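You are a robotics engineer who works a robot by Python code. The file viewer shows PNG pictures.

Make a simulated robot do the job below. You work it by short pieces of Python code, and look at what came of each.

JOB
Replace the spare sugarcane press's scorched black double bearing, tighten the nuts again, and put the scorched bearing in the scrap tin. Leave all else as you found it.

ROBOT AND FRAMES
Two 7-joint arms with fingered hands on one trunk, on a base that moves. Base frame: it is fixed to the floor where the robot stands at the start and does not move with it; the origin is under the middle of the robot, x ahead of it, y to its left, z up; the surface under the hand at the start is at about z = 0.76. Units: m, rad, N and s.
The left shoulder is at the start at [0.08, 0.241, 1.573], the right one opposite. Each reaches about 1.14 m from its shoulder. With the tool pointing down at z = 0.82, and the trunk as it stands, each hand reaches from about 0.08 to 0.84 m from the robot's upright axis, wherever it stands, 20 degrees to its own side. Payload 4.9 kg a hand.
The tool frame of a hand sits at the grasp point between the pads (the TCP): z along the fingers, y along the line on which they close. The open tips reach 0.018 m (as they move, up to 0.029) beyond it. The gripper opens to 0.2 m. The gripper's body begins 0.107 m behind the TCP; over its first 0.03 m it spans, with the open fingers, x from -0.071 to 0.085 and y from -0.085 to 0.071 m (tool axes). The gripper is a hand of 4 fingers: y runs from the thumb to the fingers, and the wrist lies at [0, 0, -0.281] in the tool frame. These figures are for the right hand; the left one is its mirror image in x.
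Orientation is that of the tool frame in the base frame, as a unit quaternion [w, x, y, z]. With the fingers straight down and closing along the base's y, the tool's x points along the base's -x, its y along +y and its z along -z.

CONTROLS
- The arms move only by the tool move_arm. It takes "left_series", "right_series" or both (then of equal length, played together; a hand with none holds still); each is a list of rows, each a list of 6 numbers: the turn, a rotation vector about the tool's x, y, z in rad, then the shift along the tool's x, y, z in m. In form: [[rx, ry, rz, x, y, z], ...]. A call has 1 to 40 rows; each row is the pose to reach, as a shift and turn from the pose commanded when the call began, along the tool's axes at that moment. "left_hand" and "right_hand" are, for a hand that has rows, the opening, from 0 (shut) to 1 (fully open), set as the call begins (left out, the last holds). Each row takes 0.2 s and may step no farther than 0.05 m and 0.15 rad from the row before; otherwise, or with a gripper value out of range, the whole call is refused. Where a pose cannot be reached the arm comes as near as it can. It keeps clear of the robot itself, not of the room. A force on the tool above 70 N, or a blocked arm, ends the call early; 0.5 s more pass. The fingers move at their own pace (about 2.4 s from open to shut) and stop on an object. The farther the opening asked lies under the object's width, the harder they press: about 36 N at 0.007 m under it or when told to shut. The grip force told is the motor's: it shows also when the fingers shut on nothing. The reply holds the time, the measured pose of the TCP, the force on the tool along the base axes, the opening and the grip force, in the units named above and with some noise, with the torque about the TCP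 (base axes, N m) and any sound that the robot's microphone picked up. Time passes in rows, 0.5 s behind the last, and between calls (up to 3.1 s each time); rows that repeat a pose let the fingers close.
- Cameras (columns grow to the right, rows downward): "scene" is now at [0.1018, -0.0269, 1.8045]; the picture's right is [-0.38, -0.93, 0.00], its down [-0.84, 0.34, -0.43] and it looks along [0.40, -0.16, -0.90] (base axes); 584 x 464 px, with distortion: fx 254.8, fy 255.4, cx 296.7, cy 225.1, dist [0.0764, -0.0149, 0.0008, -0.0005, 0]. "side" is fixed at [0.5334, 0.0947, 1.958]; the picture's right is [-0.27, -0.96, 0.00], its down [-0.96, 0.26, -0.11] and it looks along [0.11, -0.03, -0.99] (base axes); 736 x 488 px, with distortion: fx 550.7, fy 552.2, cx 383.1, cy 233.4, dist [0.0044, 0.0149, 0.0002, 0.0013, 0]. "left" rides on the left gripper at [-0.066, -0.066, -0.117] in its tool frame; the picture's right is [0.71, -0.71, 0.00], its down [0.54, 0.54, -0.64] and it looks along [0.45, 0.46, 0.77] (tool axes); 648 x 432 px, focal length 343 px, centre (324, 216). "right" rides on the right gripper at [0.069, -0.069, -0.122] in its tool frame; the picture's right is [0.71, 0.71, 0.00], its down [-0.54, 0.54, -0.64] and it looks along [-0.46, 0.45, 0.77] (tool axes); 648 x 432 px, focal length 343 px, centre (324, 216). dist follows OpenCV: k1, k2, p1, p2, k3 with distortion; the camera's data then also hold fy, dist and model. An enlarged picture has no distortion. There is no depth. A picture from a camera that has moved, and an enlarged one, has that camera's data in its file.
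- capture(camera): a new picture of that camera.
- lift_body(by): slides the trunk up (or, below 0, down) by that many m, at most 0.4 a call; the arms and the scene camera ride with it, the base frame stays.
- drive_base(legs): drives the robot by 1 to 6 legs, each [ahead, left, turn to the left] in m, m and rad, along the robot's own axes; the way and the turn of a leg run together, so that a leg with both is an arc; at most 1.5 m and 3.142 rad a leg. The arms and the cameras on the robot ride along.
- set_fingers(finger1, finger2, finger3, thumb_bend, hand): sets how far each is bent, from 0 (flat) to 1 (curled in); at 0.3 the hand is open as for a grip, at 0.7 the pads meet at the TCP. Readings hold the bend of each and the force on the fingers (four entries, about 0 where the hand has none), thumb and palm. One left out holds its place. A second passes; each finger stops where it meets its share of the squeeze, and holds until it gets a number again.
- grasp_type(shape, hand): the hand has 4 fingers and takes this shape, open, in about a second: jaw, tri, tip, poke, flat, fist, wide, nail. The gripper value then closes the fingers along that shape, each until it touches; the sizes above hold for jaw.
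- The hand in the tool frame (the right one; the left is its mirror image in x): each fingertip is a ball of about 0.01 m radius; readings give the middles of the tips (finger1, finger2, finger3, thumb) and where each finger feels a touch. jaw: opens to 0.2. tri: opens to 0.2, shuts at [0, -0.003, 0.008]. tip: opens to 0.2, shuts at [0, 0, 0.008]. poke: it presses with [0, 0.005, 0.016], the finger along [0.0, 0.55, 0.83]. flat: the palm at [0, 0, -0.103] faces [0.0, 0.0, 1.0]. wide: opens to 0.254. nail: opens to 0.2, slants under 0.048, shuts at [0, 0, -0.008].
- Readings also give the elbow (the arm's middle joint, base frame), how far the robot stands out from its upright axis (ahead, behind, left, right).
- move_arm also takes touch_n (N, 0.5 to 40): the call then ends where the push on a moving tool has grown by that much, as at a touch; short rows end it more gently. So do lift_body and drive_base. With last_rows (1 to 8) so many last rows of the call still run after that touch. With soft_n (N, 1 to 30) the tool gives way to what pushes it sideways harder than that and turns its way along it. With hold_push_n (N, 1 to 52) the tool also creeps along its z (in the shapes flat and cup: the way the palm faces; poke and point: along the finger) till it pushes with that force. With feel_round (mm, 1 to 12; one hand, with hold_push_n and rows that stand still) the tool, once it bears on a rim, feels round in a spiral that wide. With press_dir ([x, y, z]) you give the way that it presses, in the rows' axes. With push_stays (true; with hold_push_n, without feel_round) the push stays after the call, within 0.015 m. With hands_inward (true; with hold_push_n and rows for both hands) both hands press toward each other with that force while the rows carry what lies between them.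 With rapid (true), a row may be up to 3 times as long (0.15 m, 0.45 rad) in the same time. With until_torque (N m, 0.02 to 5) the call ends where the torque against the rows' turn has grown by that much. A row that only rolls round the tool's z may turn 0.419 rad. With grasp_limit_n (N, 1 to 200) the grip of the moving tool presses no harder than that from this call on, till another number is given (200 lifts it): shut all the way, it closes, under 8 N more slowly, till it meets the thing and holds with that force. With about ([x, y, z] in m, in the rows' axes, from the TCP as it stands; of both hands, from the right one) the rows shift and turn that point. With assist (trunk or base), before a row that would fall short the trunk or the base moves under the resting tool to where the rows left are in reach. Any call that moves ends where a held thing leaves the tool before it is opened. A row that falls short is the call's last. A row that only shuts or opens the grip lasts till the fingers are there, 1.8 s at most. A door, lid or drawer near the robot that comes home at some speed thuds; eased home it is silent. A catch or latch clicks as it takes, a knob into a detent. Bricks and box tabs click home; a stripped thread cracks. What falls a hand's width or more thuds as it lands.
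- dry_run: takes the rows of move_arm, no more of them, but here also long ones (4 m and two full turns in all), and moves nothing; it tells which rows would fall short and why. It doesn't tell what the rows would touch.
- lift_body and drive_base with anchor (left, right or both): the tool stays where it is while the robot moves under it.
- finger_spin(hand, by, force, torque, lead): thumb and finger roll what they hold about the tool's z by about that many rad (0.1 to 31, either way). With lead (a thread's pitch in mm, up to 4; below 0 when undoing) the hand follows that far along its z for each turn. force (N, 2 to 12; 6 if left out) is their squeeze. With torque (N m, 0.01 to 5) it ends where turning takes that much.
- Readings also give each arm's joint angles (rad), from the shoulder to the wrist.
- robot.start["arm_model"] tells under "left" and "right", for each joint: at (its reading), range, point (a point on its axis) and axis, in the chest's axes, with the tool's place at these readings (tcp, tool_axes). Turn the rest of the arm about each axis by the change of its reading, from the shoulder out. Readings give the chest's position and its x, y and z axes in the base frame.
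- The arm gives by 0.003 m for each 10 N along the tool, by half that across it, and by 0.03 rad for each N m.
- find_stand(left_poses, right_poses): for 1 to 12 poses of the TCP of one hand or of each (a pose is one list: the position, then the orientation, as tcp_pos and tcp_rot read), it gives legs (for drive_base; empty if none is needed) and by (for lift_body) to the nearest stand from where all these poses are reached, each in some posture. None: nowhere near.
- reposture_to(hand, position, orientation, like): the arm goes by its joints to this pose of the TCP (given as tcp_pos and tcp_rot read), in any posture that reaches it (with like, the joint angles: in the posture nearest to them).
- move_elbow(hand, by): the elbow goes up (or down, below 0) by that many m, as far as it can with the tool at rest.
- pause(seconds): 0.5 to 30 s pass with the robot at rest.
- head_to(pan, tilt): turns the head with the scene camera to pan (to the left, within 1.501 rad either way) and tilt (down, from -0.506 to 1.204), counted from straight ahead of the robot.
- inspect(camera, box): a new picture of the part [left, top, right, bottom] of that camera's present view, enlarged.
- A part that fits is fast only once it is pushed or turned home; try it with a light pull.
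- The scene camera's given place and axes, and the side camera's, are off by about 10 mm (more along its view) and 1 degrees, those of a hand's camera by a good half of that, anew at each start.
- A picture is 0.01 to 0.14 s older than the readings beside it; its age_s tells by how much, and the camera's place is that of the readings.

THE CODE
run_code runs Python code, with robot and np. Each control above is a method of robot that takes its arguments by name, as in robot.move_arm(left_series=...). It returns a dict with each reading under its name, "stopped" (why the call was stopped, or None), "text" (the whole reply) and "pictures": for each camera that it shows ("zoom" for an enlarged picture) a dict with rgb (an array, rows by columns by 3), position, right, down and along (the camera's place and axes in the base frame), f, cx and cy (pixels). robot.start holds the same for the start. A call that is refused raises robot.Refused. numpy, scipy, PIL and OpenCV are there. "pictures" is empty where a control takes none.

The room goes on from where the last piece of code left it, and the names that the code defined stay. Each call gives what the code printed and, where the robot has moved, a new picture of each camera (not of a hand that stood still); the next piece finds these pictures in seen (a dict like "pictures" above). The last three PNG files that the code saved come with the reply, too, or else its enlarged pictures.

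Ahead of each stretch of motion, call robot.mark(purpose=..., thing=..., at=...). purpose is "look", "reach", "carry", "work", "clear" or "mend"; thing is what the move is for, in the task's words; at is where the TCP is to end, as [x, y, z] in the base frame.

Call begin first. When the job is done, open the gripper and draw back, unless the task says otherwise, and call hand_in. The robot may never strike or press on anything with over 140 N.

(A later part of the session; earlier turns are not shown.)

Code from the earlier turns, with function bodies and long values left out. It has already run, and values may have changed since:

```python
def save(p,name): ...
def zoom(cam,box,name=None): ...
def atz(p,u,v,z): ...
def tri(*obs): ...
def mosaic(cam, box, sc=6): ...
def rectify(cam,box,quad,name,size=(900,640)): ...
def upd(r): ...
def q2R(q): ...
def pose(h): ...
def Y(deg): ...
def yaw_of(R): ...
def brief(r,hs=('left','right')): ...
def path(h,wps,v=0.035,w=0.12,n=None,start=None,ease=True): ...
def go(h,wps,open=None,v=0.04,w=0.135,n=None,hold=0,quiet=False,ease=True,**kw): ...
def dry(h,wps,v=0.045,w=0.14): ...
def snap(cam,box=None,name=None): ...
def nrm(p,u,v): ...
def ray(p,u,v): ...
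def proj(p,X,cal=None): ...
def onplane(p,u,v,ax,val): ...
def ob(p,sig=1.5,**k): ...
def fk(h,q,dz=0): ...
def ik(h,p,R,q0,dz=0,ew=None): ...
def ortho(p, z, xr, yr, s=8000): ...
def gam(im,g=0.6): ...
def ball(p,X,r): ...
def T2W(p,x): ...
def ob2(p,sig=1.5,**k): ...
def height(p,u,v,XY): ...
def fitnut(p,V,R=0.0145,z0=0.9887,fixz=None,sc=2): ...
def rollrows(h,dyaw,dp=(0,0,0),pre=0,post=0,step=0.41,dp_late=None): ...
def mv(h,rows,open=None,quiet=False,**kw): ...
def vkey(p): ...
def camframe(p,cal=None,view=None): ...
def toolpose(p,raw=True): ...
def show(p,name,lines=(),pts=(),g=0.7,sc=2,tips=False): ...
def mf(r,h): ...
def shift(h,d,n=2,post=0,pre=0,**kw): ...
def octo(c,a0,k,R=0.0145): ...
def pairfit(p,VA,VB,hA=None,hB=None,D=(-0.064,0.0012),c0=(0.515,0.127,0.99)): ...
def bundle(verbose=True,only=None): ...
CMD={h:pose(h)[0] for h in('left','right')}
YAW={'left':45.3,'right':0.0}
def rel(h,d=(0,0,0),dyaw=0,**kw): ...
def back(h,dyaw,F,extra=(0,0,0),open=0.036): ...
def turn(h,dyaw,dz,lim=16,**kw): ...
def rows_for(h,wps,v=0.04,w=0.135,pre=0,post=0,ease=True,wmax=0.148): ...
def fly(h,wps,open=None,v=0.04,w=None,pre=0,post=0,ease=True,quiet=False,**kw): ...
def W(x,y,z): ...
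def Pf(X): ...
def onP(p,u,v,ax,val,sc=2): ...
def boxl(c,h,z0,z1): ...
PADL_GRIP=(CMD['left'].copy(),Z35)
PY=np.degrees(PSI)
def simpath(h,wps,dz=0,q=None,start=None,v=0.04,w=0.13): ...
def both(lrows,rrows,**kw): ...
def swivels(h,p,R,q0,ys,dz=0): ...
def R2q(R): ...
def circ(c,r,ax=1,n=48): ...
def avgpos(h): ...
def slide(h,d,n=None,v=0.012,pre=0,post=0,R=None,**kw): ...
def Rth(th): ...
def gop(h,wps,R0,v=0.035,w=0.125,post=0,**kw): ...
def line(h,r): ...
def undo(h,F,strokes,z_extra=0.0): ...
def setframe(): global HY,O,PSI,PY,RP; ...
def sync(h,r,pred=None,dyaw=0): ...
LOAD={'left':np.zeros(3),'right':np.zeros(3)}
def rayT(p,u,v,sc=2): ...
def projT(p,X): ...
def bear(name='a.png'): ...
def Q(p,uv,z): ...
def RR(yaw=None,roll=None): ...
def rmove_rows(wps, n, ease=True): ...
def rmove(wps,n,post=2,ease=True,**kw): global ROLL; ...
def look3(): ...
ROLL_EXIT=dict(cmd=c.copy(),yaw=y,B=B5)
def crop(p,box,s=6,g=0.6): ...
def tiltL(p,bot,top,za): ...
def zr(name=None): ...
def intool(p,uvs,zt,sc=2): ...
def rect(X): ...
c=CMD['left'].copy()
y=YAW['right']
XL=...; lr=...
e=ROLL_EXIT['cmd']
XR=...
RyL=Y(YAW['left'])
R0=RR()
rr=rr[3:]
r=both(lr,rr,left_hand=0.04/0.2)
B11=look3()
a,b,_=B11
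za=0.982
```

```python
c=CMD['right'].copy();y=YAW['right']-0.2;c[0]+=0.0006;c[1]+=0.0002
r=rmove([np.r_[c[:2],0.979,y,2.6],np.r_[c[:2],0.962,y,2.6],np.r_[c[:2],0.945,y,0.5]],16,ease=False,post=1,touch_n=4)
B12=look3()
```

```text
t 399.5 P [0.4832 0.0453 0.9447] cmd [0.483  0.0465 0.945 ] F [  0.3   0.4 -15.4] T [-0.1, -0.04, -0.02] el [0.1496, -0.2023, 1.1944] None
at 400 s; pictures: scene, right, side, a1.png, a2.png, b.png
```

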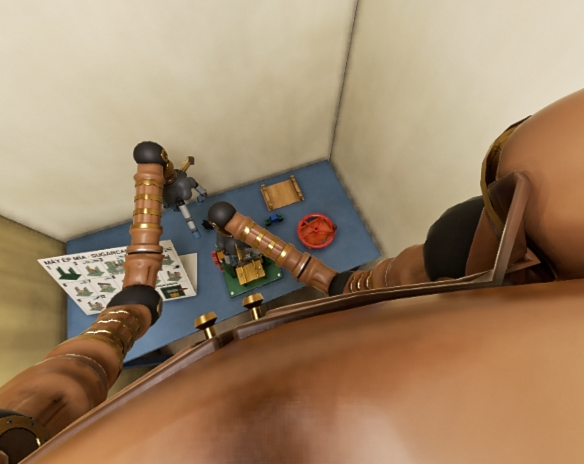

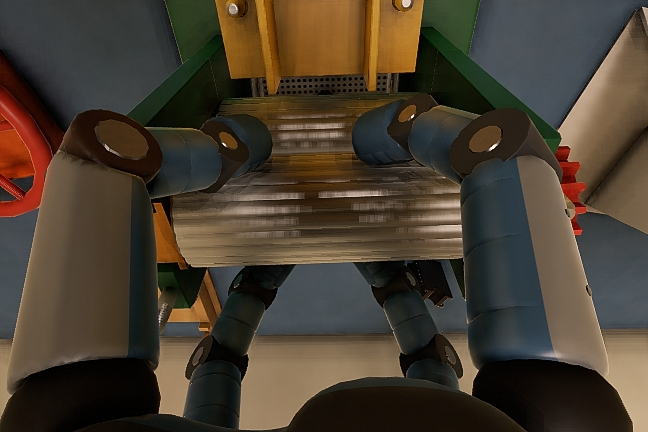

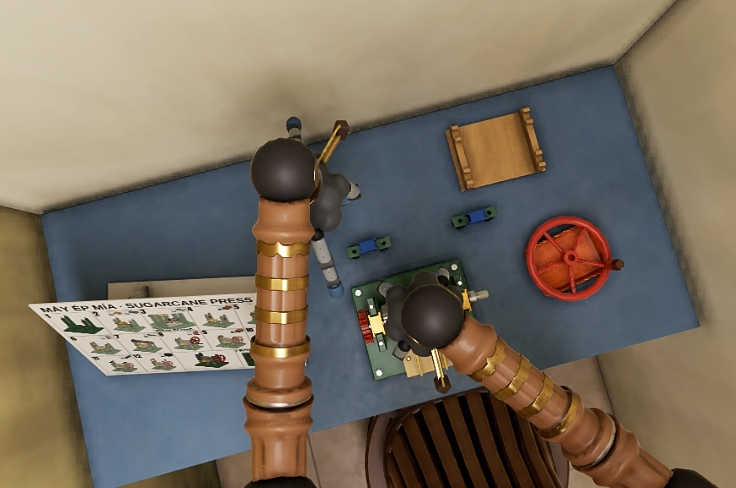

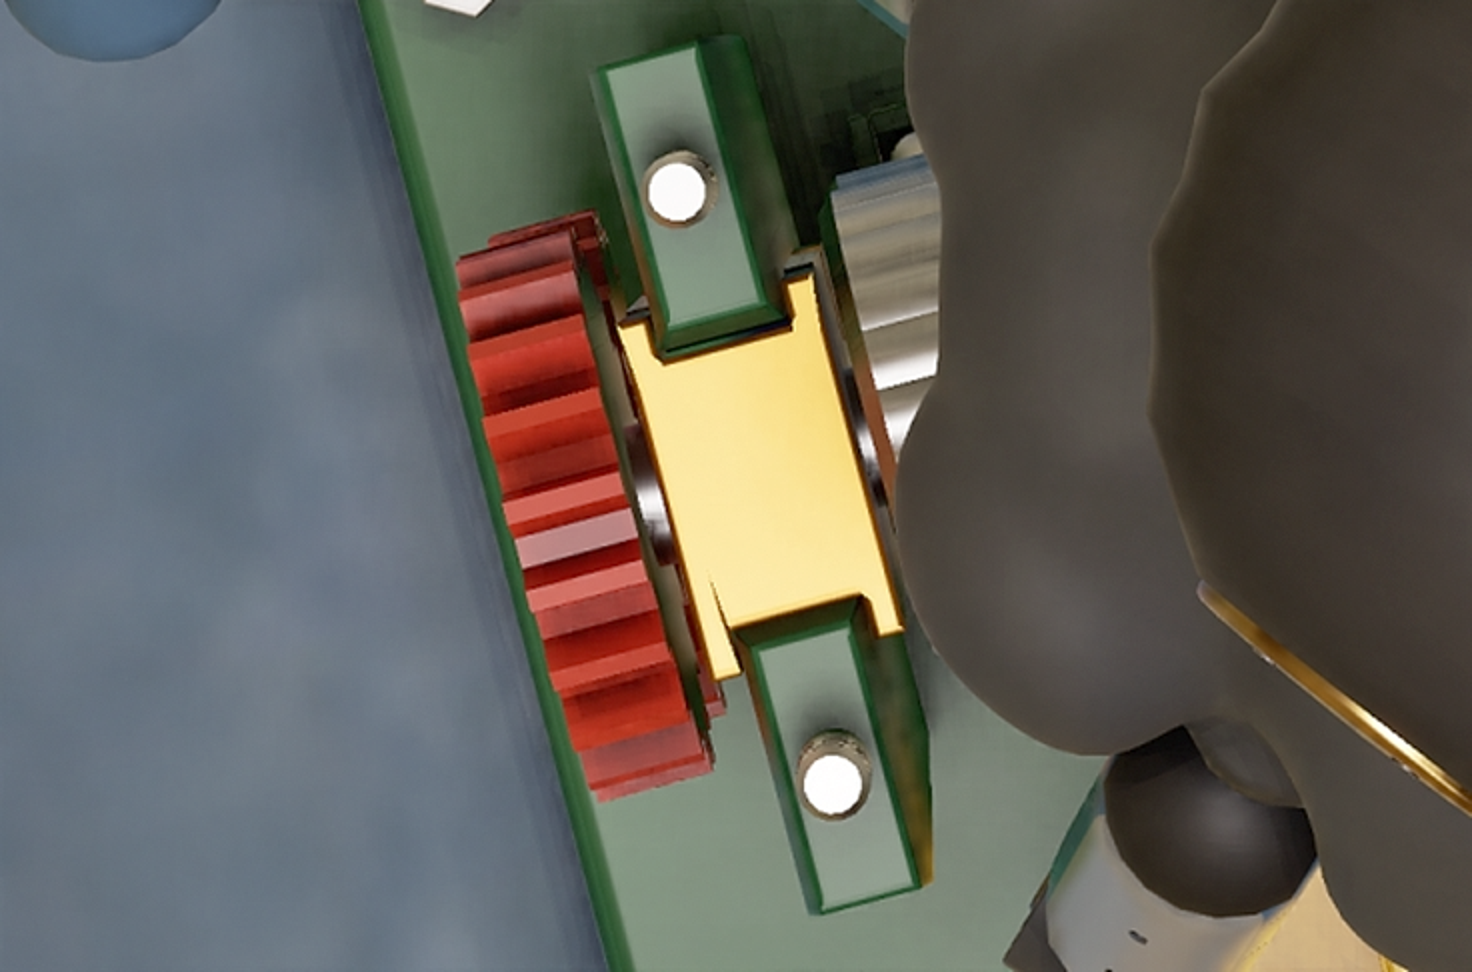

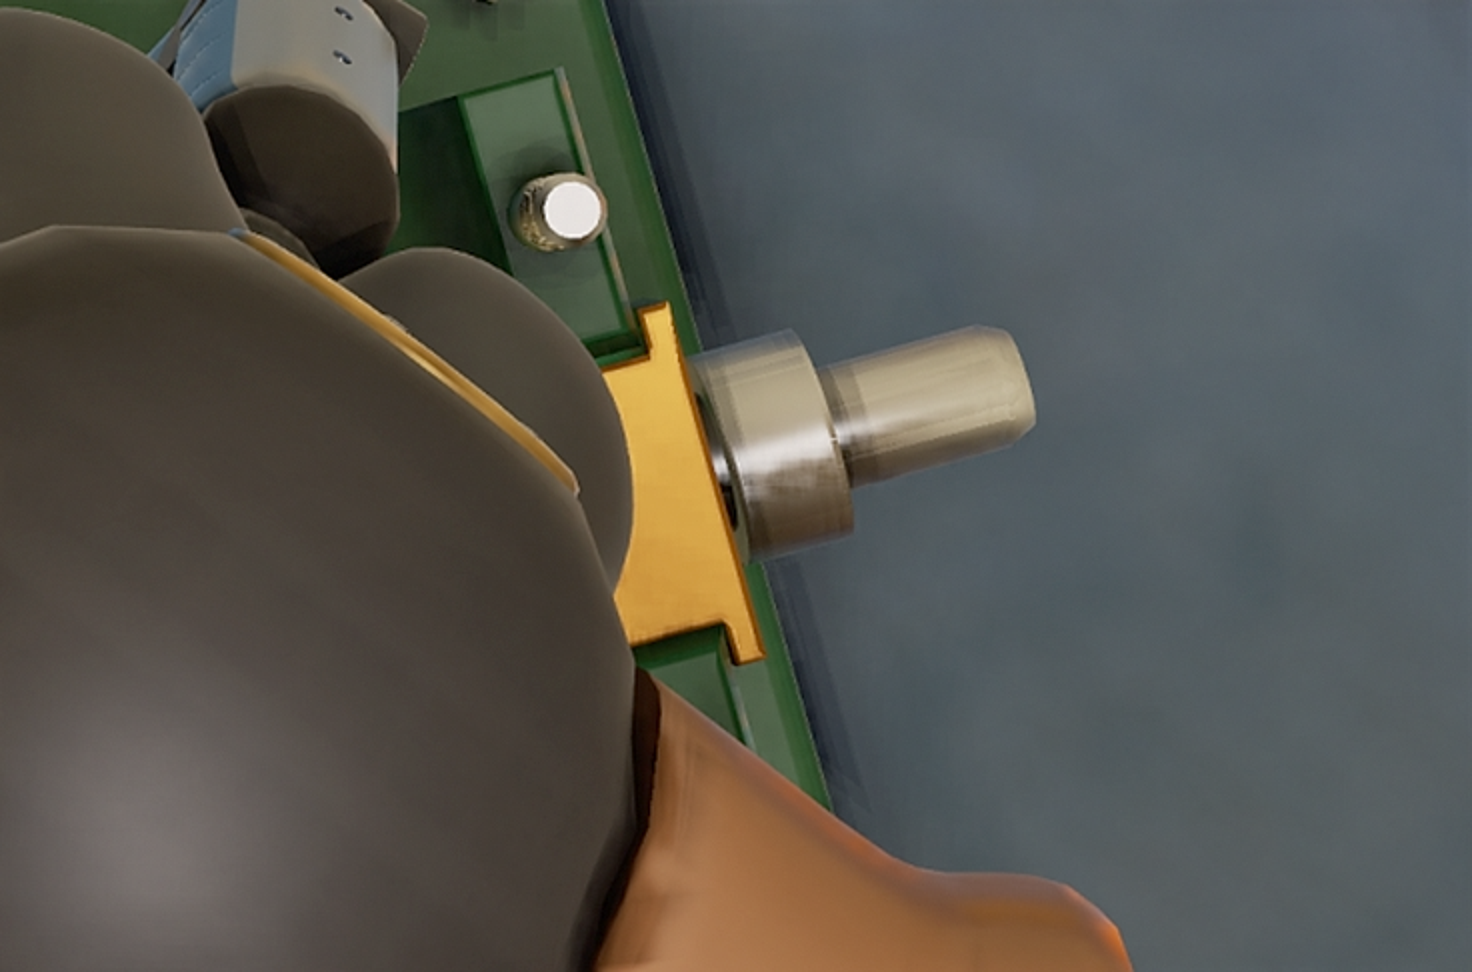

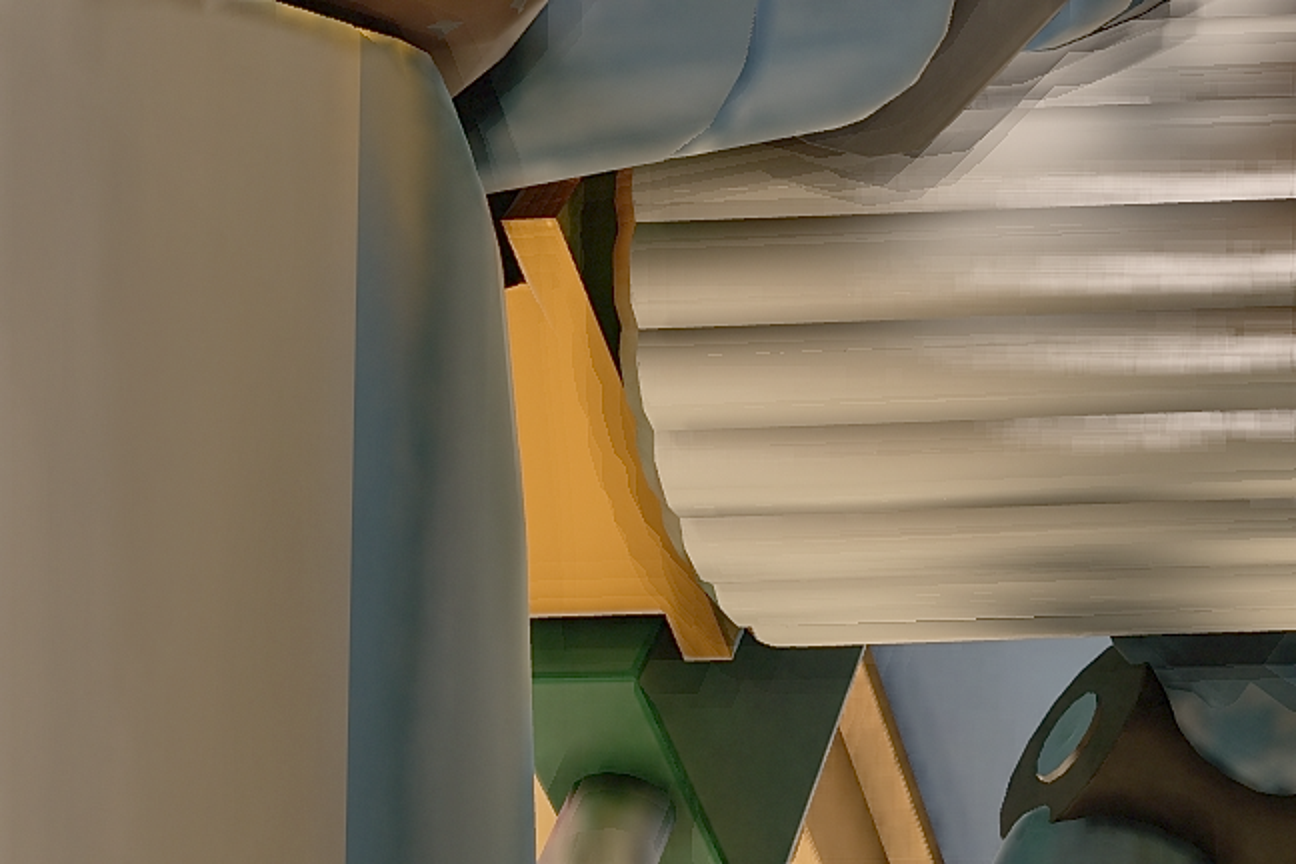

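```python
c=CMD['right'].copy();y=YAW['right'];c[1]+=0.0010
r=rmove([np.r_[c[:2],0.935,y,-0.2],np.r_[c[:2],0.9195,y,-0.2]],10,ease=False,post=1,touch_n=11)
print(r['right_fingertips'],r['text'][-400:])
B13=look3()
a=snap('left',[470,150,648,330]);show(a,'a3.png',g=0.6)
```

```text
t 402.3 P [0.4835 0.0467 0.9247] cmd [0.483  0.0465 0.945 ] F [  0.   -0.4 -11.7] T [0.06, 0.01, 0.01] el [0.144, -0.2014, 1.1945] stopped in row 11 (right hand): the force on the tool changed by as much as was asked; the commanded pose now lies on the row's line, as far along as the tool got
[[0.0401, -0.0077, 0.0059], [-0.0051, 0.0418, 0.0063], [-0.0399, 0.0071, 0.0062], [-0.0003, -0.0453, 0.0066]] ing: [-0.0005, -0.0028, -0.002]
stands out: [0.863, 0.3, 0.368, 0.341]
chest position: [0.0073, 0.0012, 1.6354]
chest axes: [[1.0, 0.0, -0.0044], [0.0, 1.0, -0.0007], [0.0044, 0.0007, 1.0]]
head pan, tilt: [-0.389, 1.121]
stops so far: 1
stopped in row 11 (right hand): the force on the tool changed by as much as was asked; the commanded pose now lies on the row's line, as far along as the tool got
at 402 s; pictures: scene, right, side, a2.png, b.png, a3.png
```

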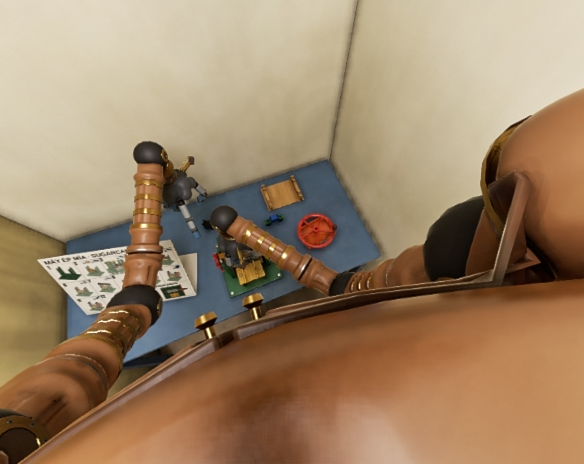

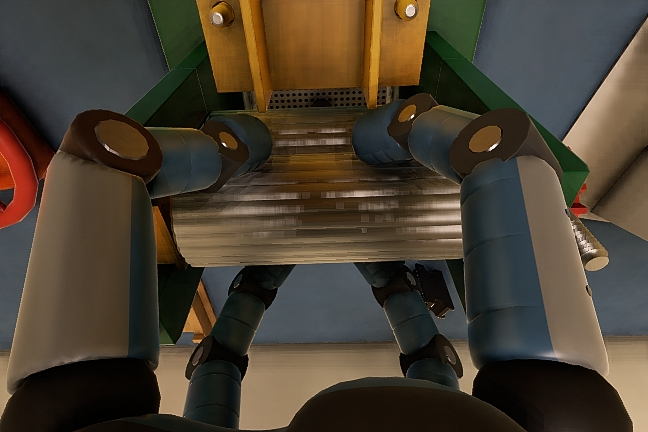

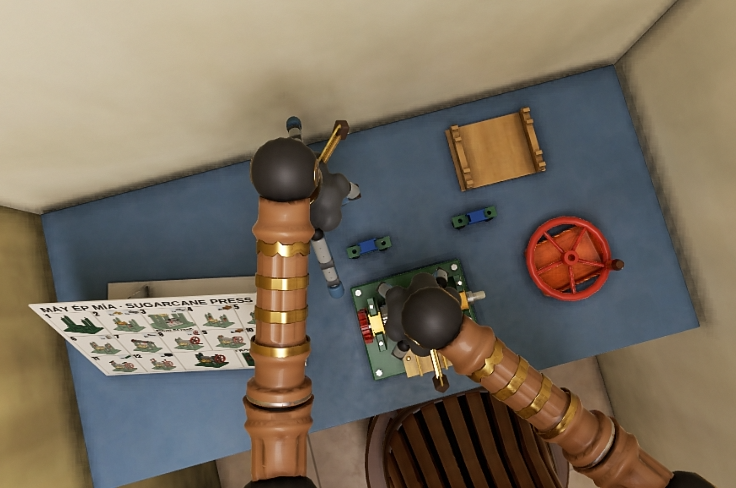

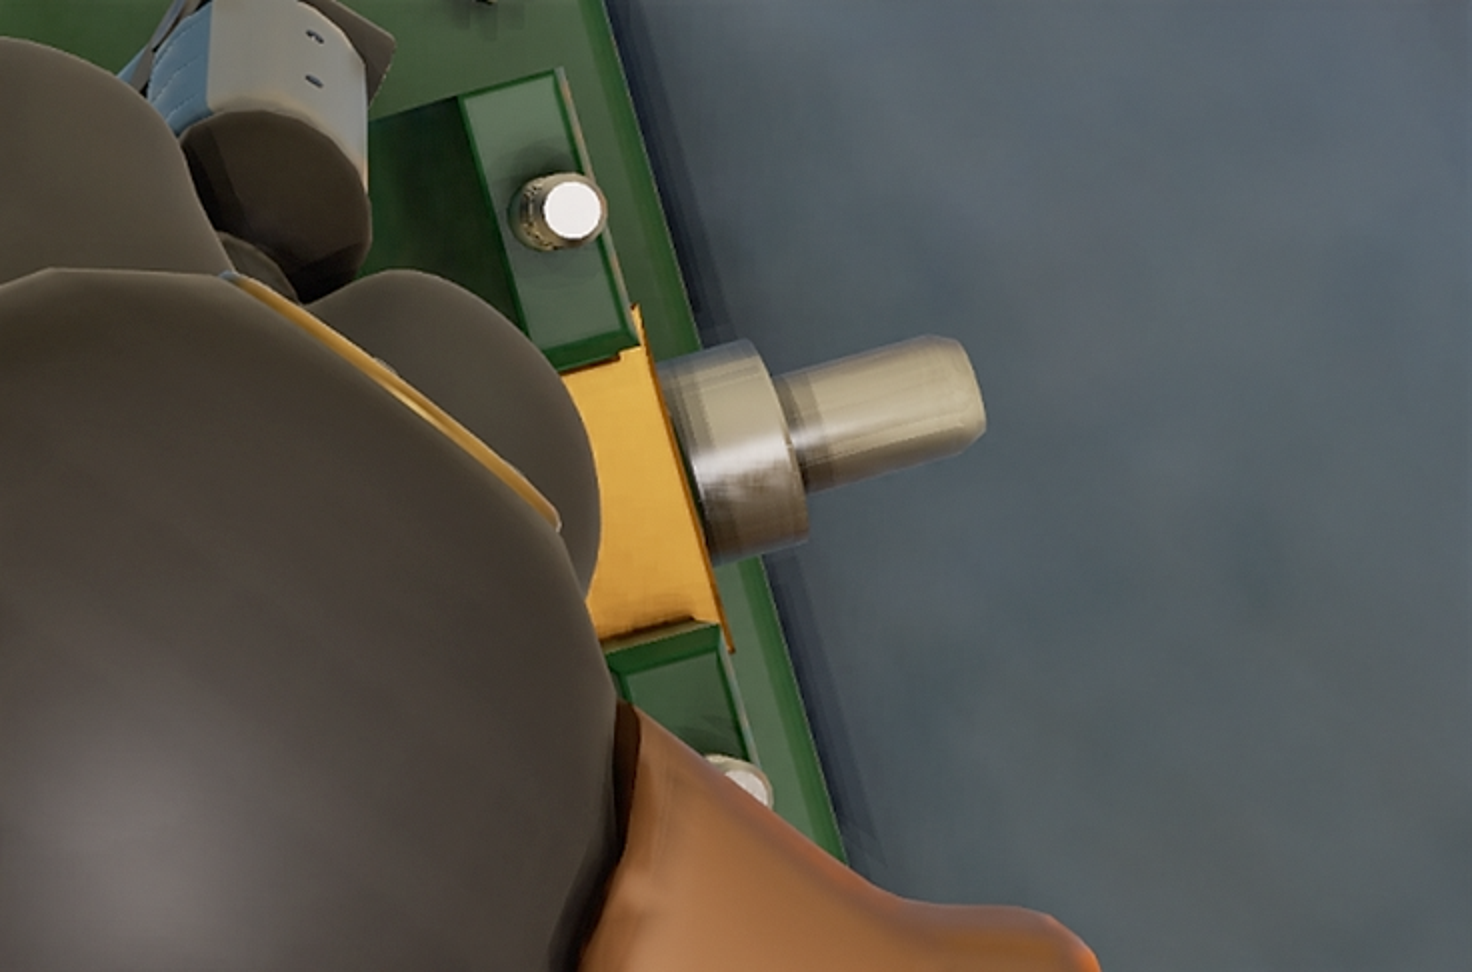

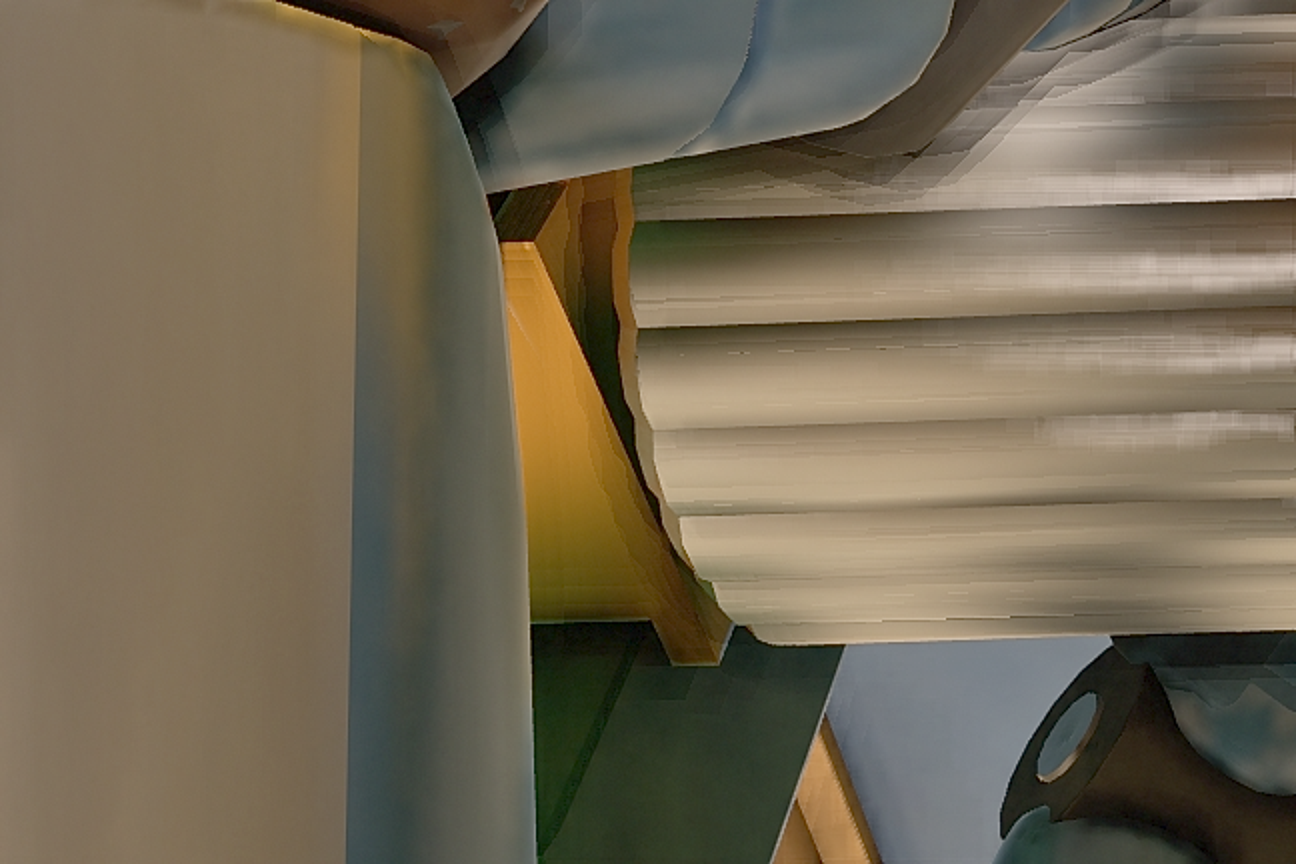

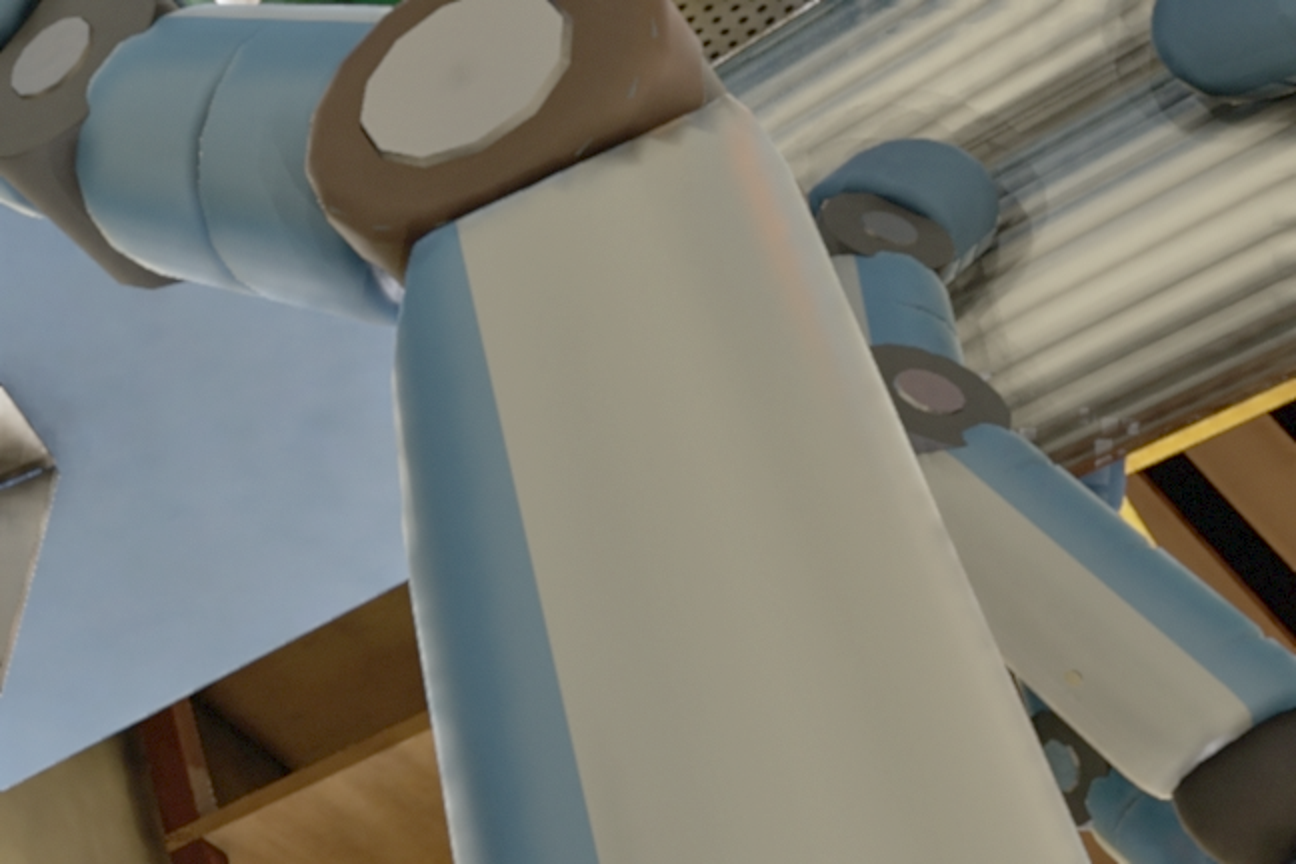

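```python
LOAD['right']=np.zeros(3);CMD['right']=avgpos('right');YAW['right']=y;ROLL=0.0
robot.mark(purpose='reach',thing='left blue pad',at=[0.6365,0.1048,0.814])
c=CMD['right'].copy()
rr,XR=rows_for('right',[(c[0],c[1],0.99),(c[0]+0.015,c[1]-0.025,1.025),(0.56,-0.10,1.025,-60),(0.625,-0.225,0.98,-90)],v=0.03,pre=2)
lr,XL=rows_for('left',[(0.70,0.135,1.0,-15),(0.675,0.11,0.93,-68),(0.6365,0.1048,0.86,-89.8),(0.6365,0.1048,0.836,-89.8)],v=0.03,pre=8,post=1)
print(len(lr),len(rr));print(robot.dry_run(left_series=lr)['text']);print(robot.dry_run(right_series=rr)['text'])
l2=rows_for('left',[(0.636,0.1355,0.7795,-45)])[0];print(robot.dry_run(left_series=l2)['text'])
r2=rows_for('right',[(0.56,-0.10,1.025,-60),(0.6376,-0.1606,0.779,-45)])[0];print(robot.dry_run(right_series=r2)['text'])
print({k:(v if not isinstance(v,dict) else None) for k,v in PADL_GRIP.items()} if isinstance(PADL_GRIP,dict) else [type(x) if isinstance(x,dict) else x for x in PADL_GRIP])
```

```text
25 17
every row is in reach
left fingertips at the last pose, as now bent (base frame): [[0.637, -0.042, 0.851], [0.666, 0.104, 0.829], [0.636, 0.25, 0.849], [0.606, 0.104, 0.828]]
every row is in reach
right fingertips at the last pose, as now bent (base frame): [[0.619, -0.184, 0.972], [0.667, -0.229, 0.972], [0.633, -0.264, 0.972], [0.581, -0.225, 0.972]]
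every row is in reach
left fingertips at the last pose, as now bent (base frame): [[0.739, 0.031, 0.794], [0.657, 0.155, 0.772], [0.533, 0.238, 0.792], [0.615, 0.113, 0.771]]
every row is in reach
right fingertips at the last pose, as now bent (base frame): [[0.605, -0.136, 0.771], [0.671, -0.133, 0.772], [0.672, -0.182, 0.771], [0.607, -0.191, 0.771]]
[array([0.4851, 0.1251, 0.9707]), <class 'dict'>]
at 402 s; pictures: scene, side
```

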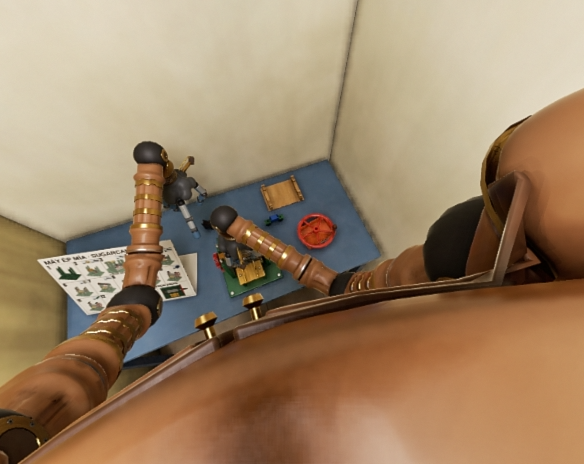

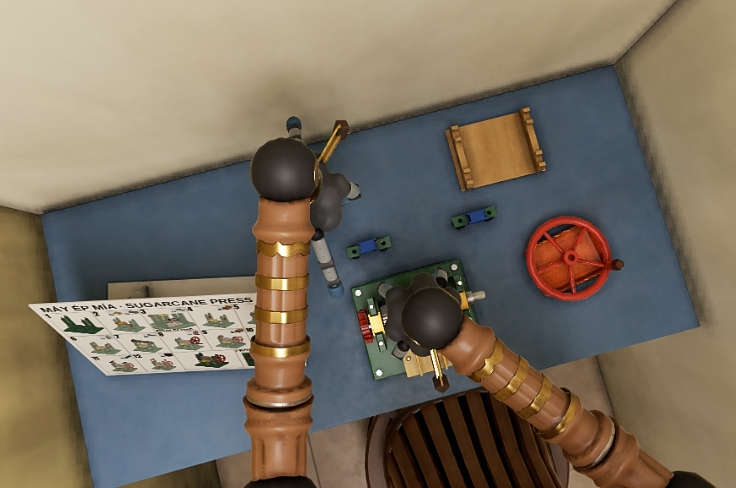

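```python
rr=[[0.]*6]+rr;lr=[[0.]*6]+lr
r=both(lr,rr,right_hand=0.1/0.2)
sync('left',r,XL[:3],XL[3]-YAW['left']);sync('right',r,XR[:3],XR[3]-YAW['right']);line('left',r);line('right',r)
S14=snap('side',[340,265,500,370]);show(S14,'a1.png',g=0.8)
PB=[250,110,420,280]
L42=snap('left',PB);show(L42,'a2.png',g=0.7)
show(PADL_GRIP[1],'a3.png',g=0.7)
```

```text
t 409.4 left [0.6383 0.1051 0.8379] yaw -89.8 F [-0.8  0.8  0.2] T [0.01, 0.01, 0.02] w 0.0391 ff [0.1, 0.1, 0.0, 0.0, 0.0, 0.1] | cmd [0.6369 0.1047 0.8365] el y 0.29 
t 409.4 right [ 0.6267 -0.2259  0.9768] yaw -90.0 F [ 0.3 -0.3 -0.6] T [-0.01, 0.01, 0.04] w 0.1008 ff [0.0, 0.0, 0.0, 0.1, 0.0, 0.0] | cmd [ 0.6254 -0.2251  0.9791] el y -0.24
at 409 s; pictures: scene, right, left, side, a1.png, a2.png, a3.png
```

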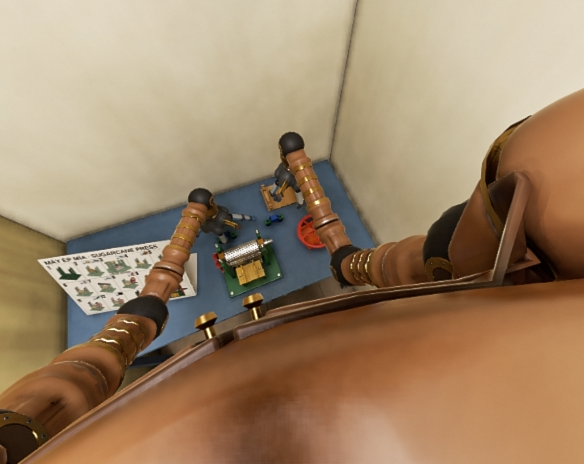

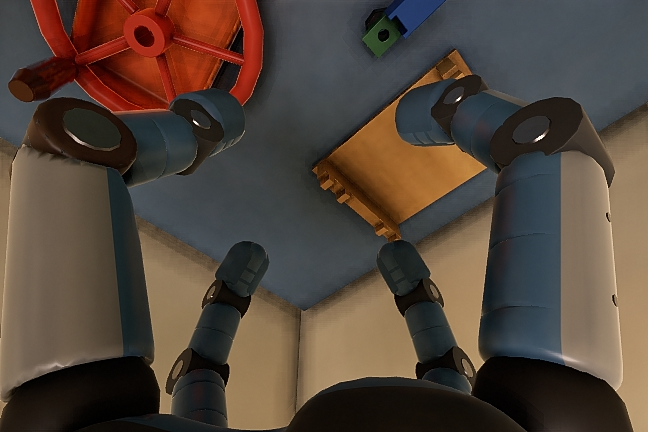

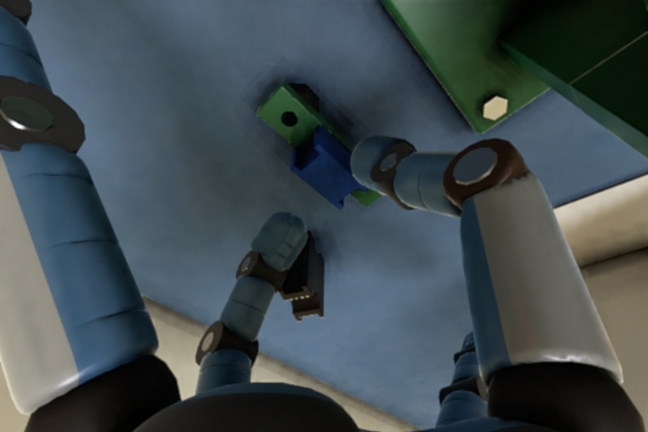

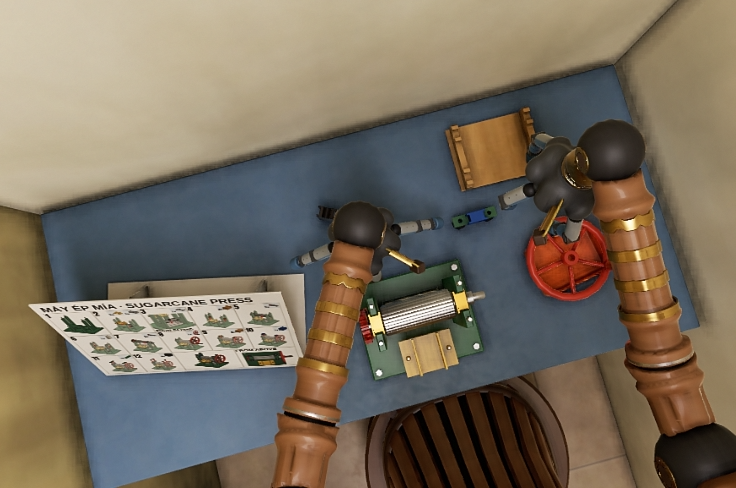

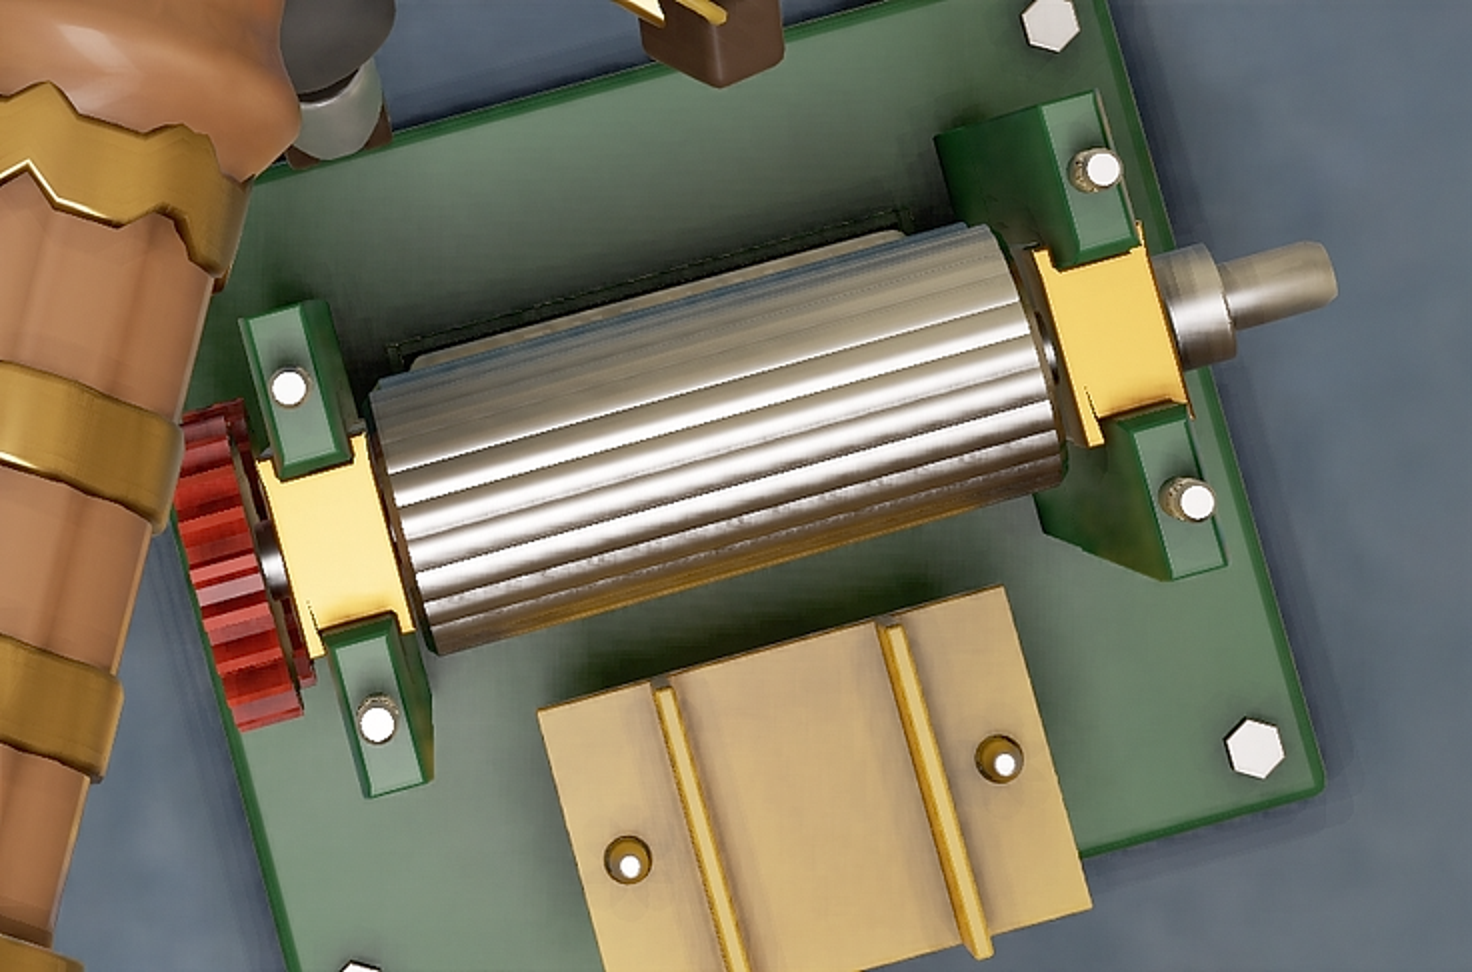

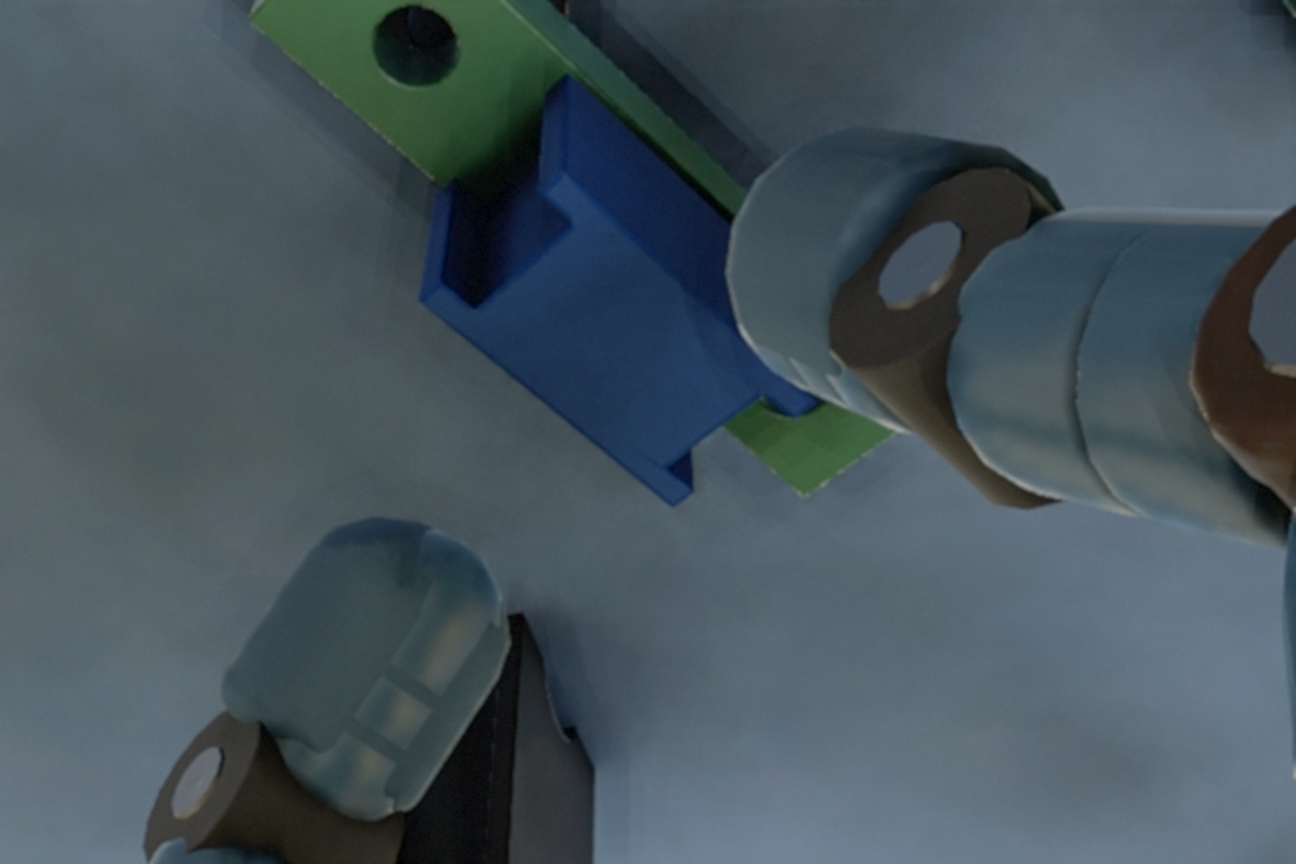

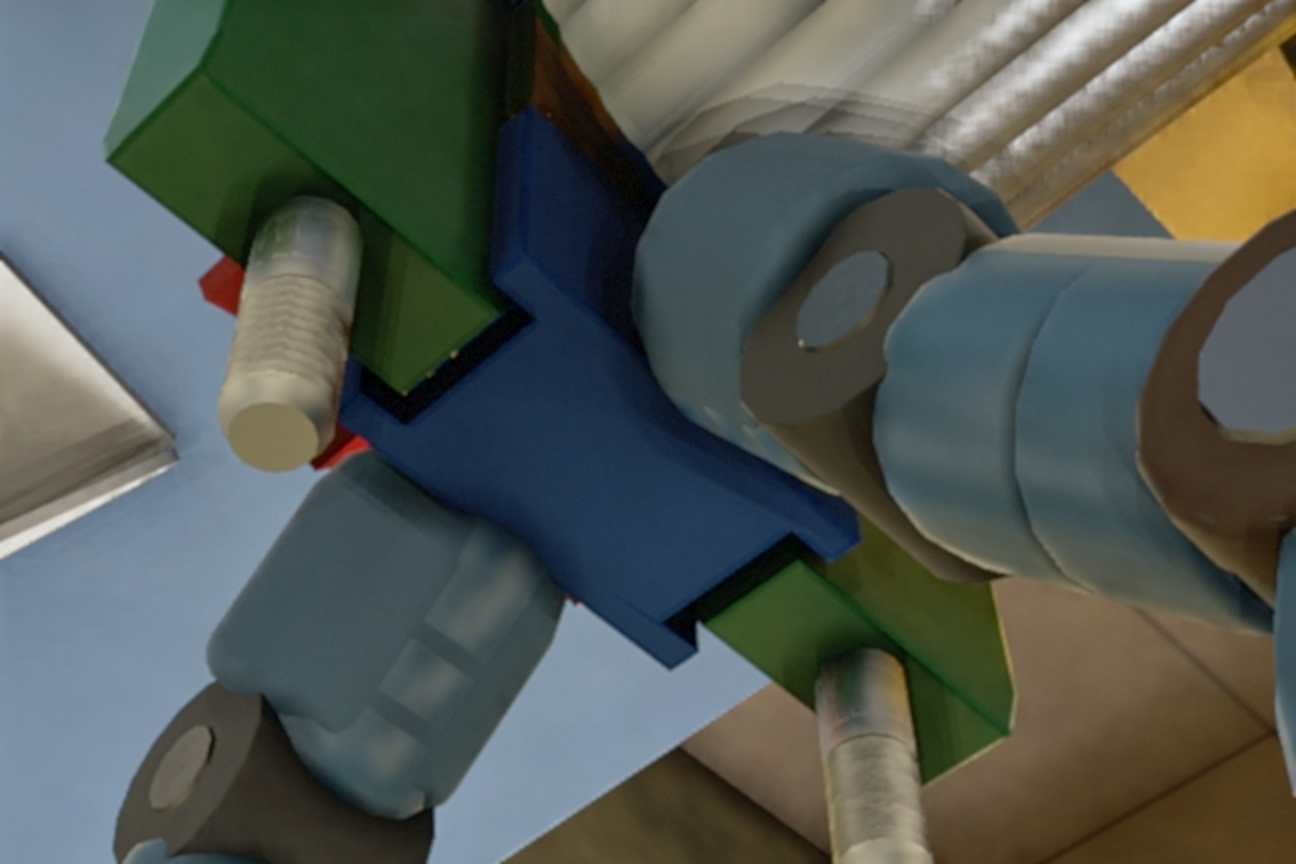

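```python
X=intool(L42,[(419,300),(562,169),(822,402),(673,506)],0.028);print(rect(X),X.round(4))
print('ref',rect(intool(PADL_GRIP[1],[(338,420),(523,253),(861,540),(671,670)],0.0042)))
for zt in (0.024,0.026,0.030): print(zt,rect(intool(L42,[(419,300),(562,169),(822,402),(673,506)],zt)))
print(avgpos('left'),CMD['left'])
```

```text
('c', array([ 1.1, -0.8, 28. ]), 'len', np.float64(40.2), 'wid', np.float64(21.9), 'ang', np.float64(-0.1)) [[-0.0188  0.0102  0.028 ]
 [-0.0191 -0.0117  0.028 ]
 [ 0.0216 -0.0118  0.028 ]
 [ 0.0209  0.0102  0.028 ]]
ref ('c', array([0.9, 1. , 4.2]), 'len', np.float64(39.2), 'wid', np.float64(21.6), 'ang', np.float64(0.1))
0.024 ('c', array([-0.9, -2.6, 24. ]), 'len', np.float64(39.2), 'wid', np.float64(21.4), 'ang', np.float64(-0.1))
0.026 ('c', array([ 0.1, -1.7, 26. ]), 'len', np.float64(39.7), 'wid', np.float64(21.7), 'ang', np.float64(-0.1))
0.03 ('c', array([ 2.1,  0.2, 30. ]), 'len', np.float64(40.7), 'wid', np.float64(22.2), 'ang', np.float64(-0.1))
[0.6377 0.1044 0.8377] [0.6369 0.1047 0.8365]
at 409 s; pictures: none, as the robot has not moved
```

```python
d=Y(YAW['left']).apply([0.0,-0.0007,0]);c=CMD['left']+[d[0],d[1],0]
r=fly('left',[(c[0],c[1],0.8132)],v=0.01)
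r=mv('left',[[0.]*6],open=0.0,grasp_limit_n=10,quiet=True);line('left',r);print(r['left_fingertips'])
L43=snap('left',PB);show(L43,'a1.png',g=0.6)
if 0.017<r['left_width']<0.023:
    robot.mark(purpose='carry',thing='left blue pad',at=[0.4851,0.1251,0.9705])
    c=CMD['left'].copy()
    r=fly('left',[(c[0],c[1],0.84,-89.8),(0.635,0.10,0.93,-80),(0.615,0.10,1.005,-45),(0.55,0.112,1.028,-8),(0.492,0.1245,1.024,PY),(0.4848,0.1253,1.004,PY)],v=0.03,w=0.16,rapid=True,post=3)
    L44=snap('left',PB);show(L44,'a2.png',g=0.6)
```

```text
t 410.7 left [0.6358 0.1038 0.813 ] yaw -89.7 F [ 0.2 -0.7 -0.4] T [0.0, 0.01, -0.02] w 0.0391 ff [0.0, 0.0, 0.0, 0.1, 0.0, 0.0] | cmd [0.6358 0.1042 0.8132] el y 0.28 
t 412.4 left [0.6358 0.104  0.8131] yaw -89.7 F [-0.2 -0.1  0.1] T [-0.04, -0.01, -0.01] w 0.0183 ff [0.1, 9.4, 0.0, 0.0, 9.4, 0.0] | cmd [0.6358 0.1042 0.8132] el y 0.28 
[[-0.1308, 0.0005, -0.0017], [0.0003, 0.0193, 0.0084], [0.1299, -0.0002, -0.0016], [0.0008, -0.0172, 0.008]]
t 416.4 left [0.4809 0.1279 1.0033] yaw -0.6 F [ 0.1  0.4 -0.3] T [-0.01, 0.01, -0.02] w 0.018 ff [0.0, 8.7, 0.0, 0.0, 8.6, 0.1] | cmd [0.4839 0.126  1.0038] el y 0.21
at 416 s; pictures: scene, left, side, a1.png, a2.png
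```

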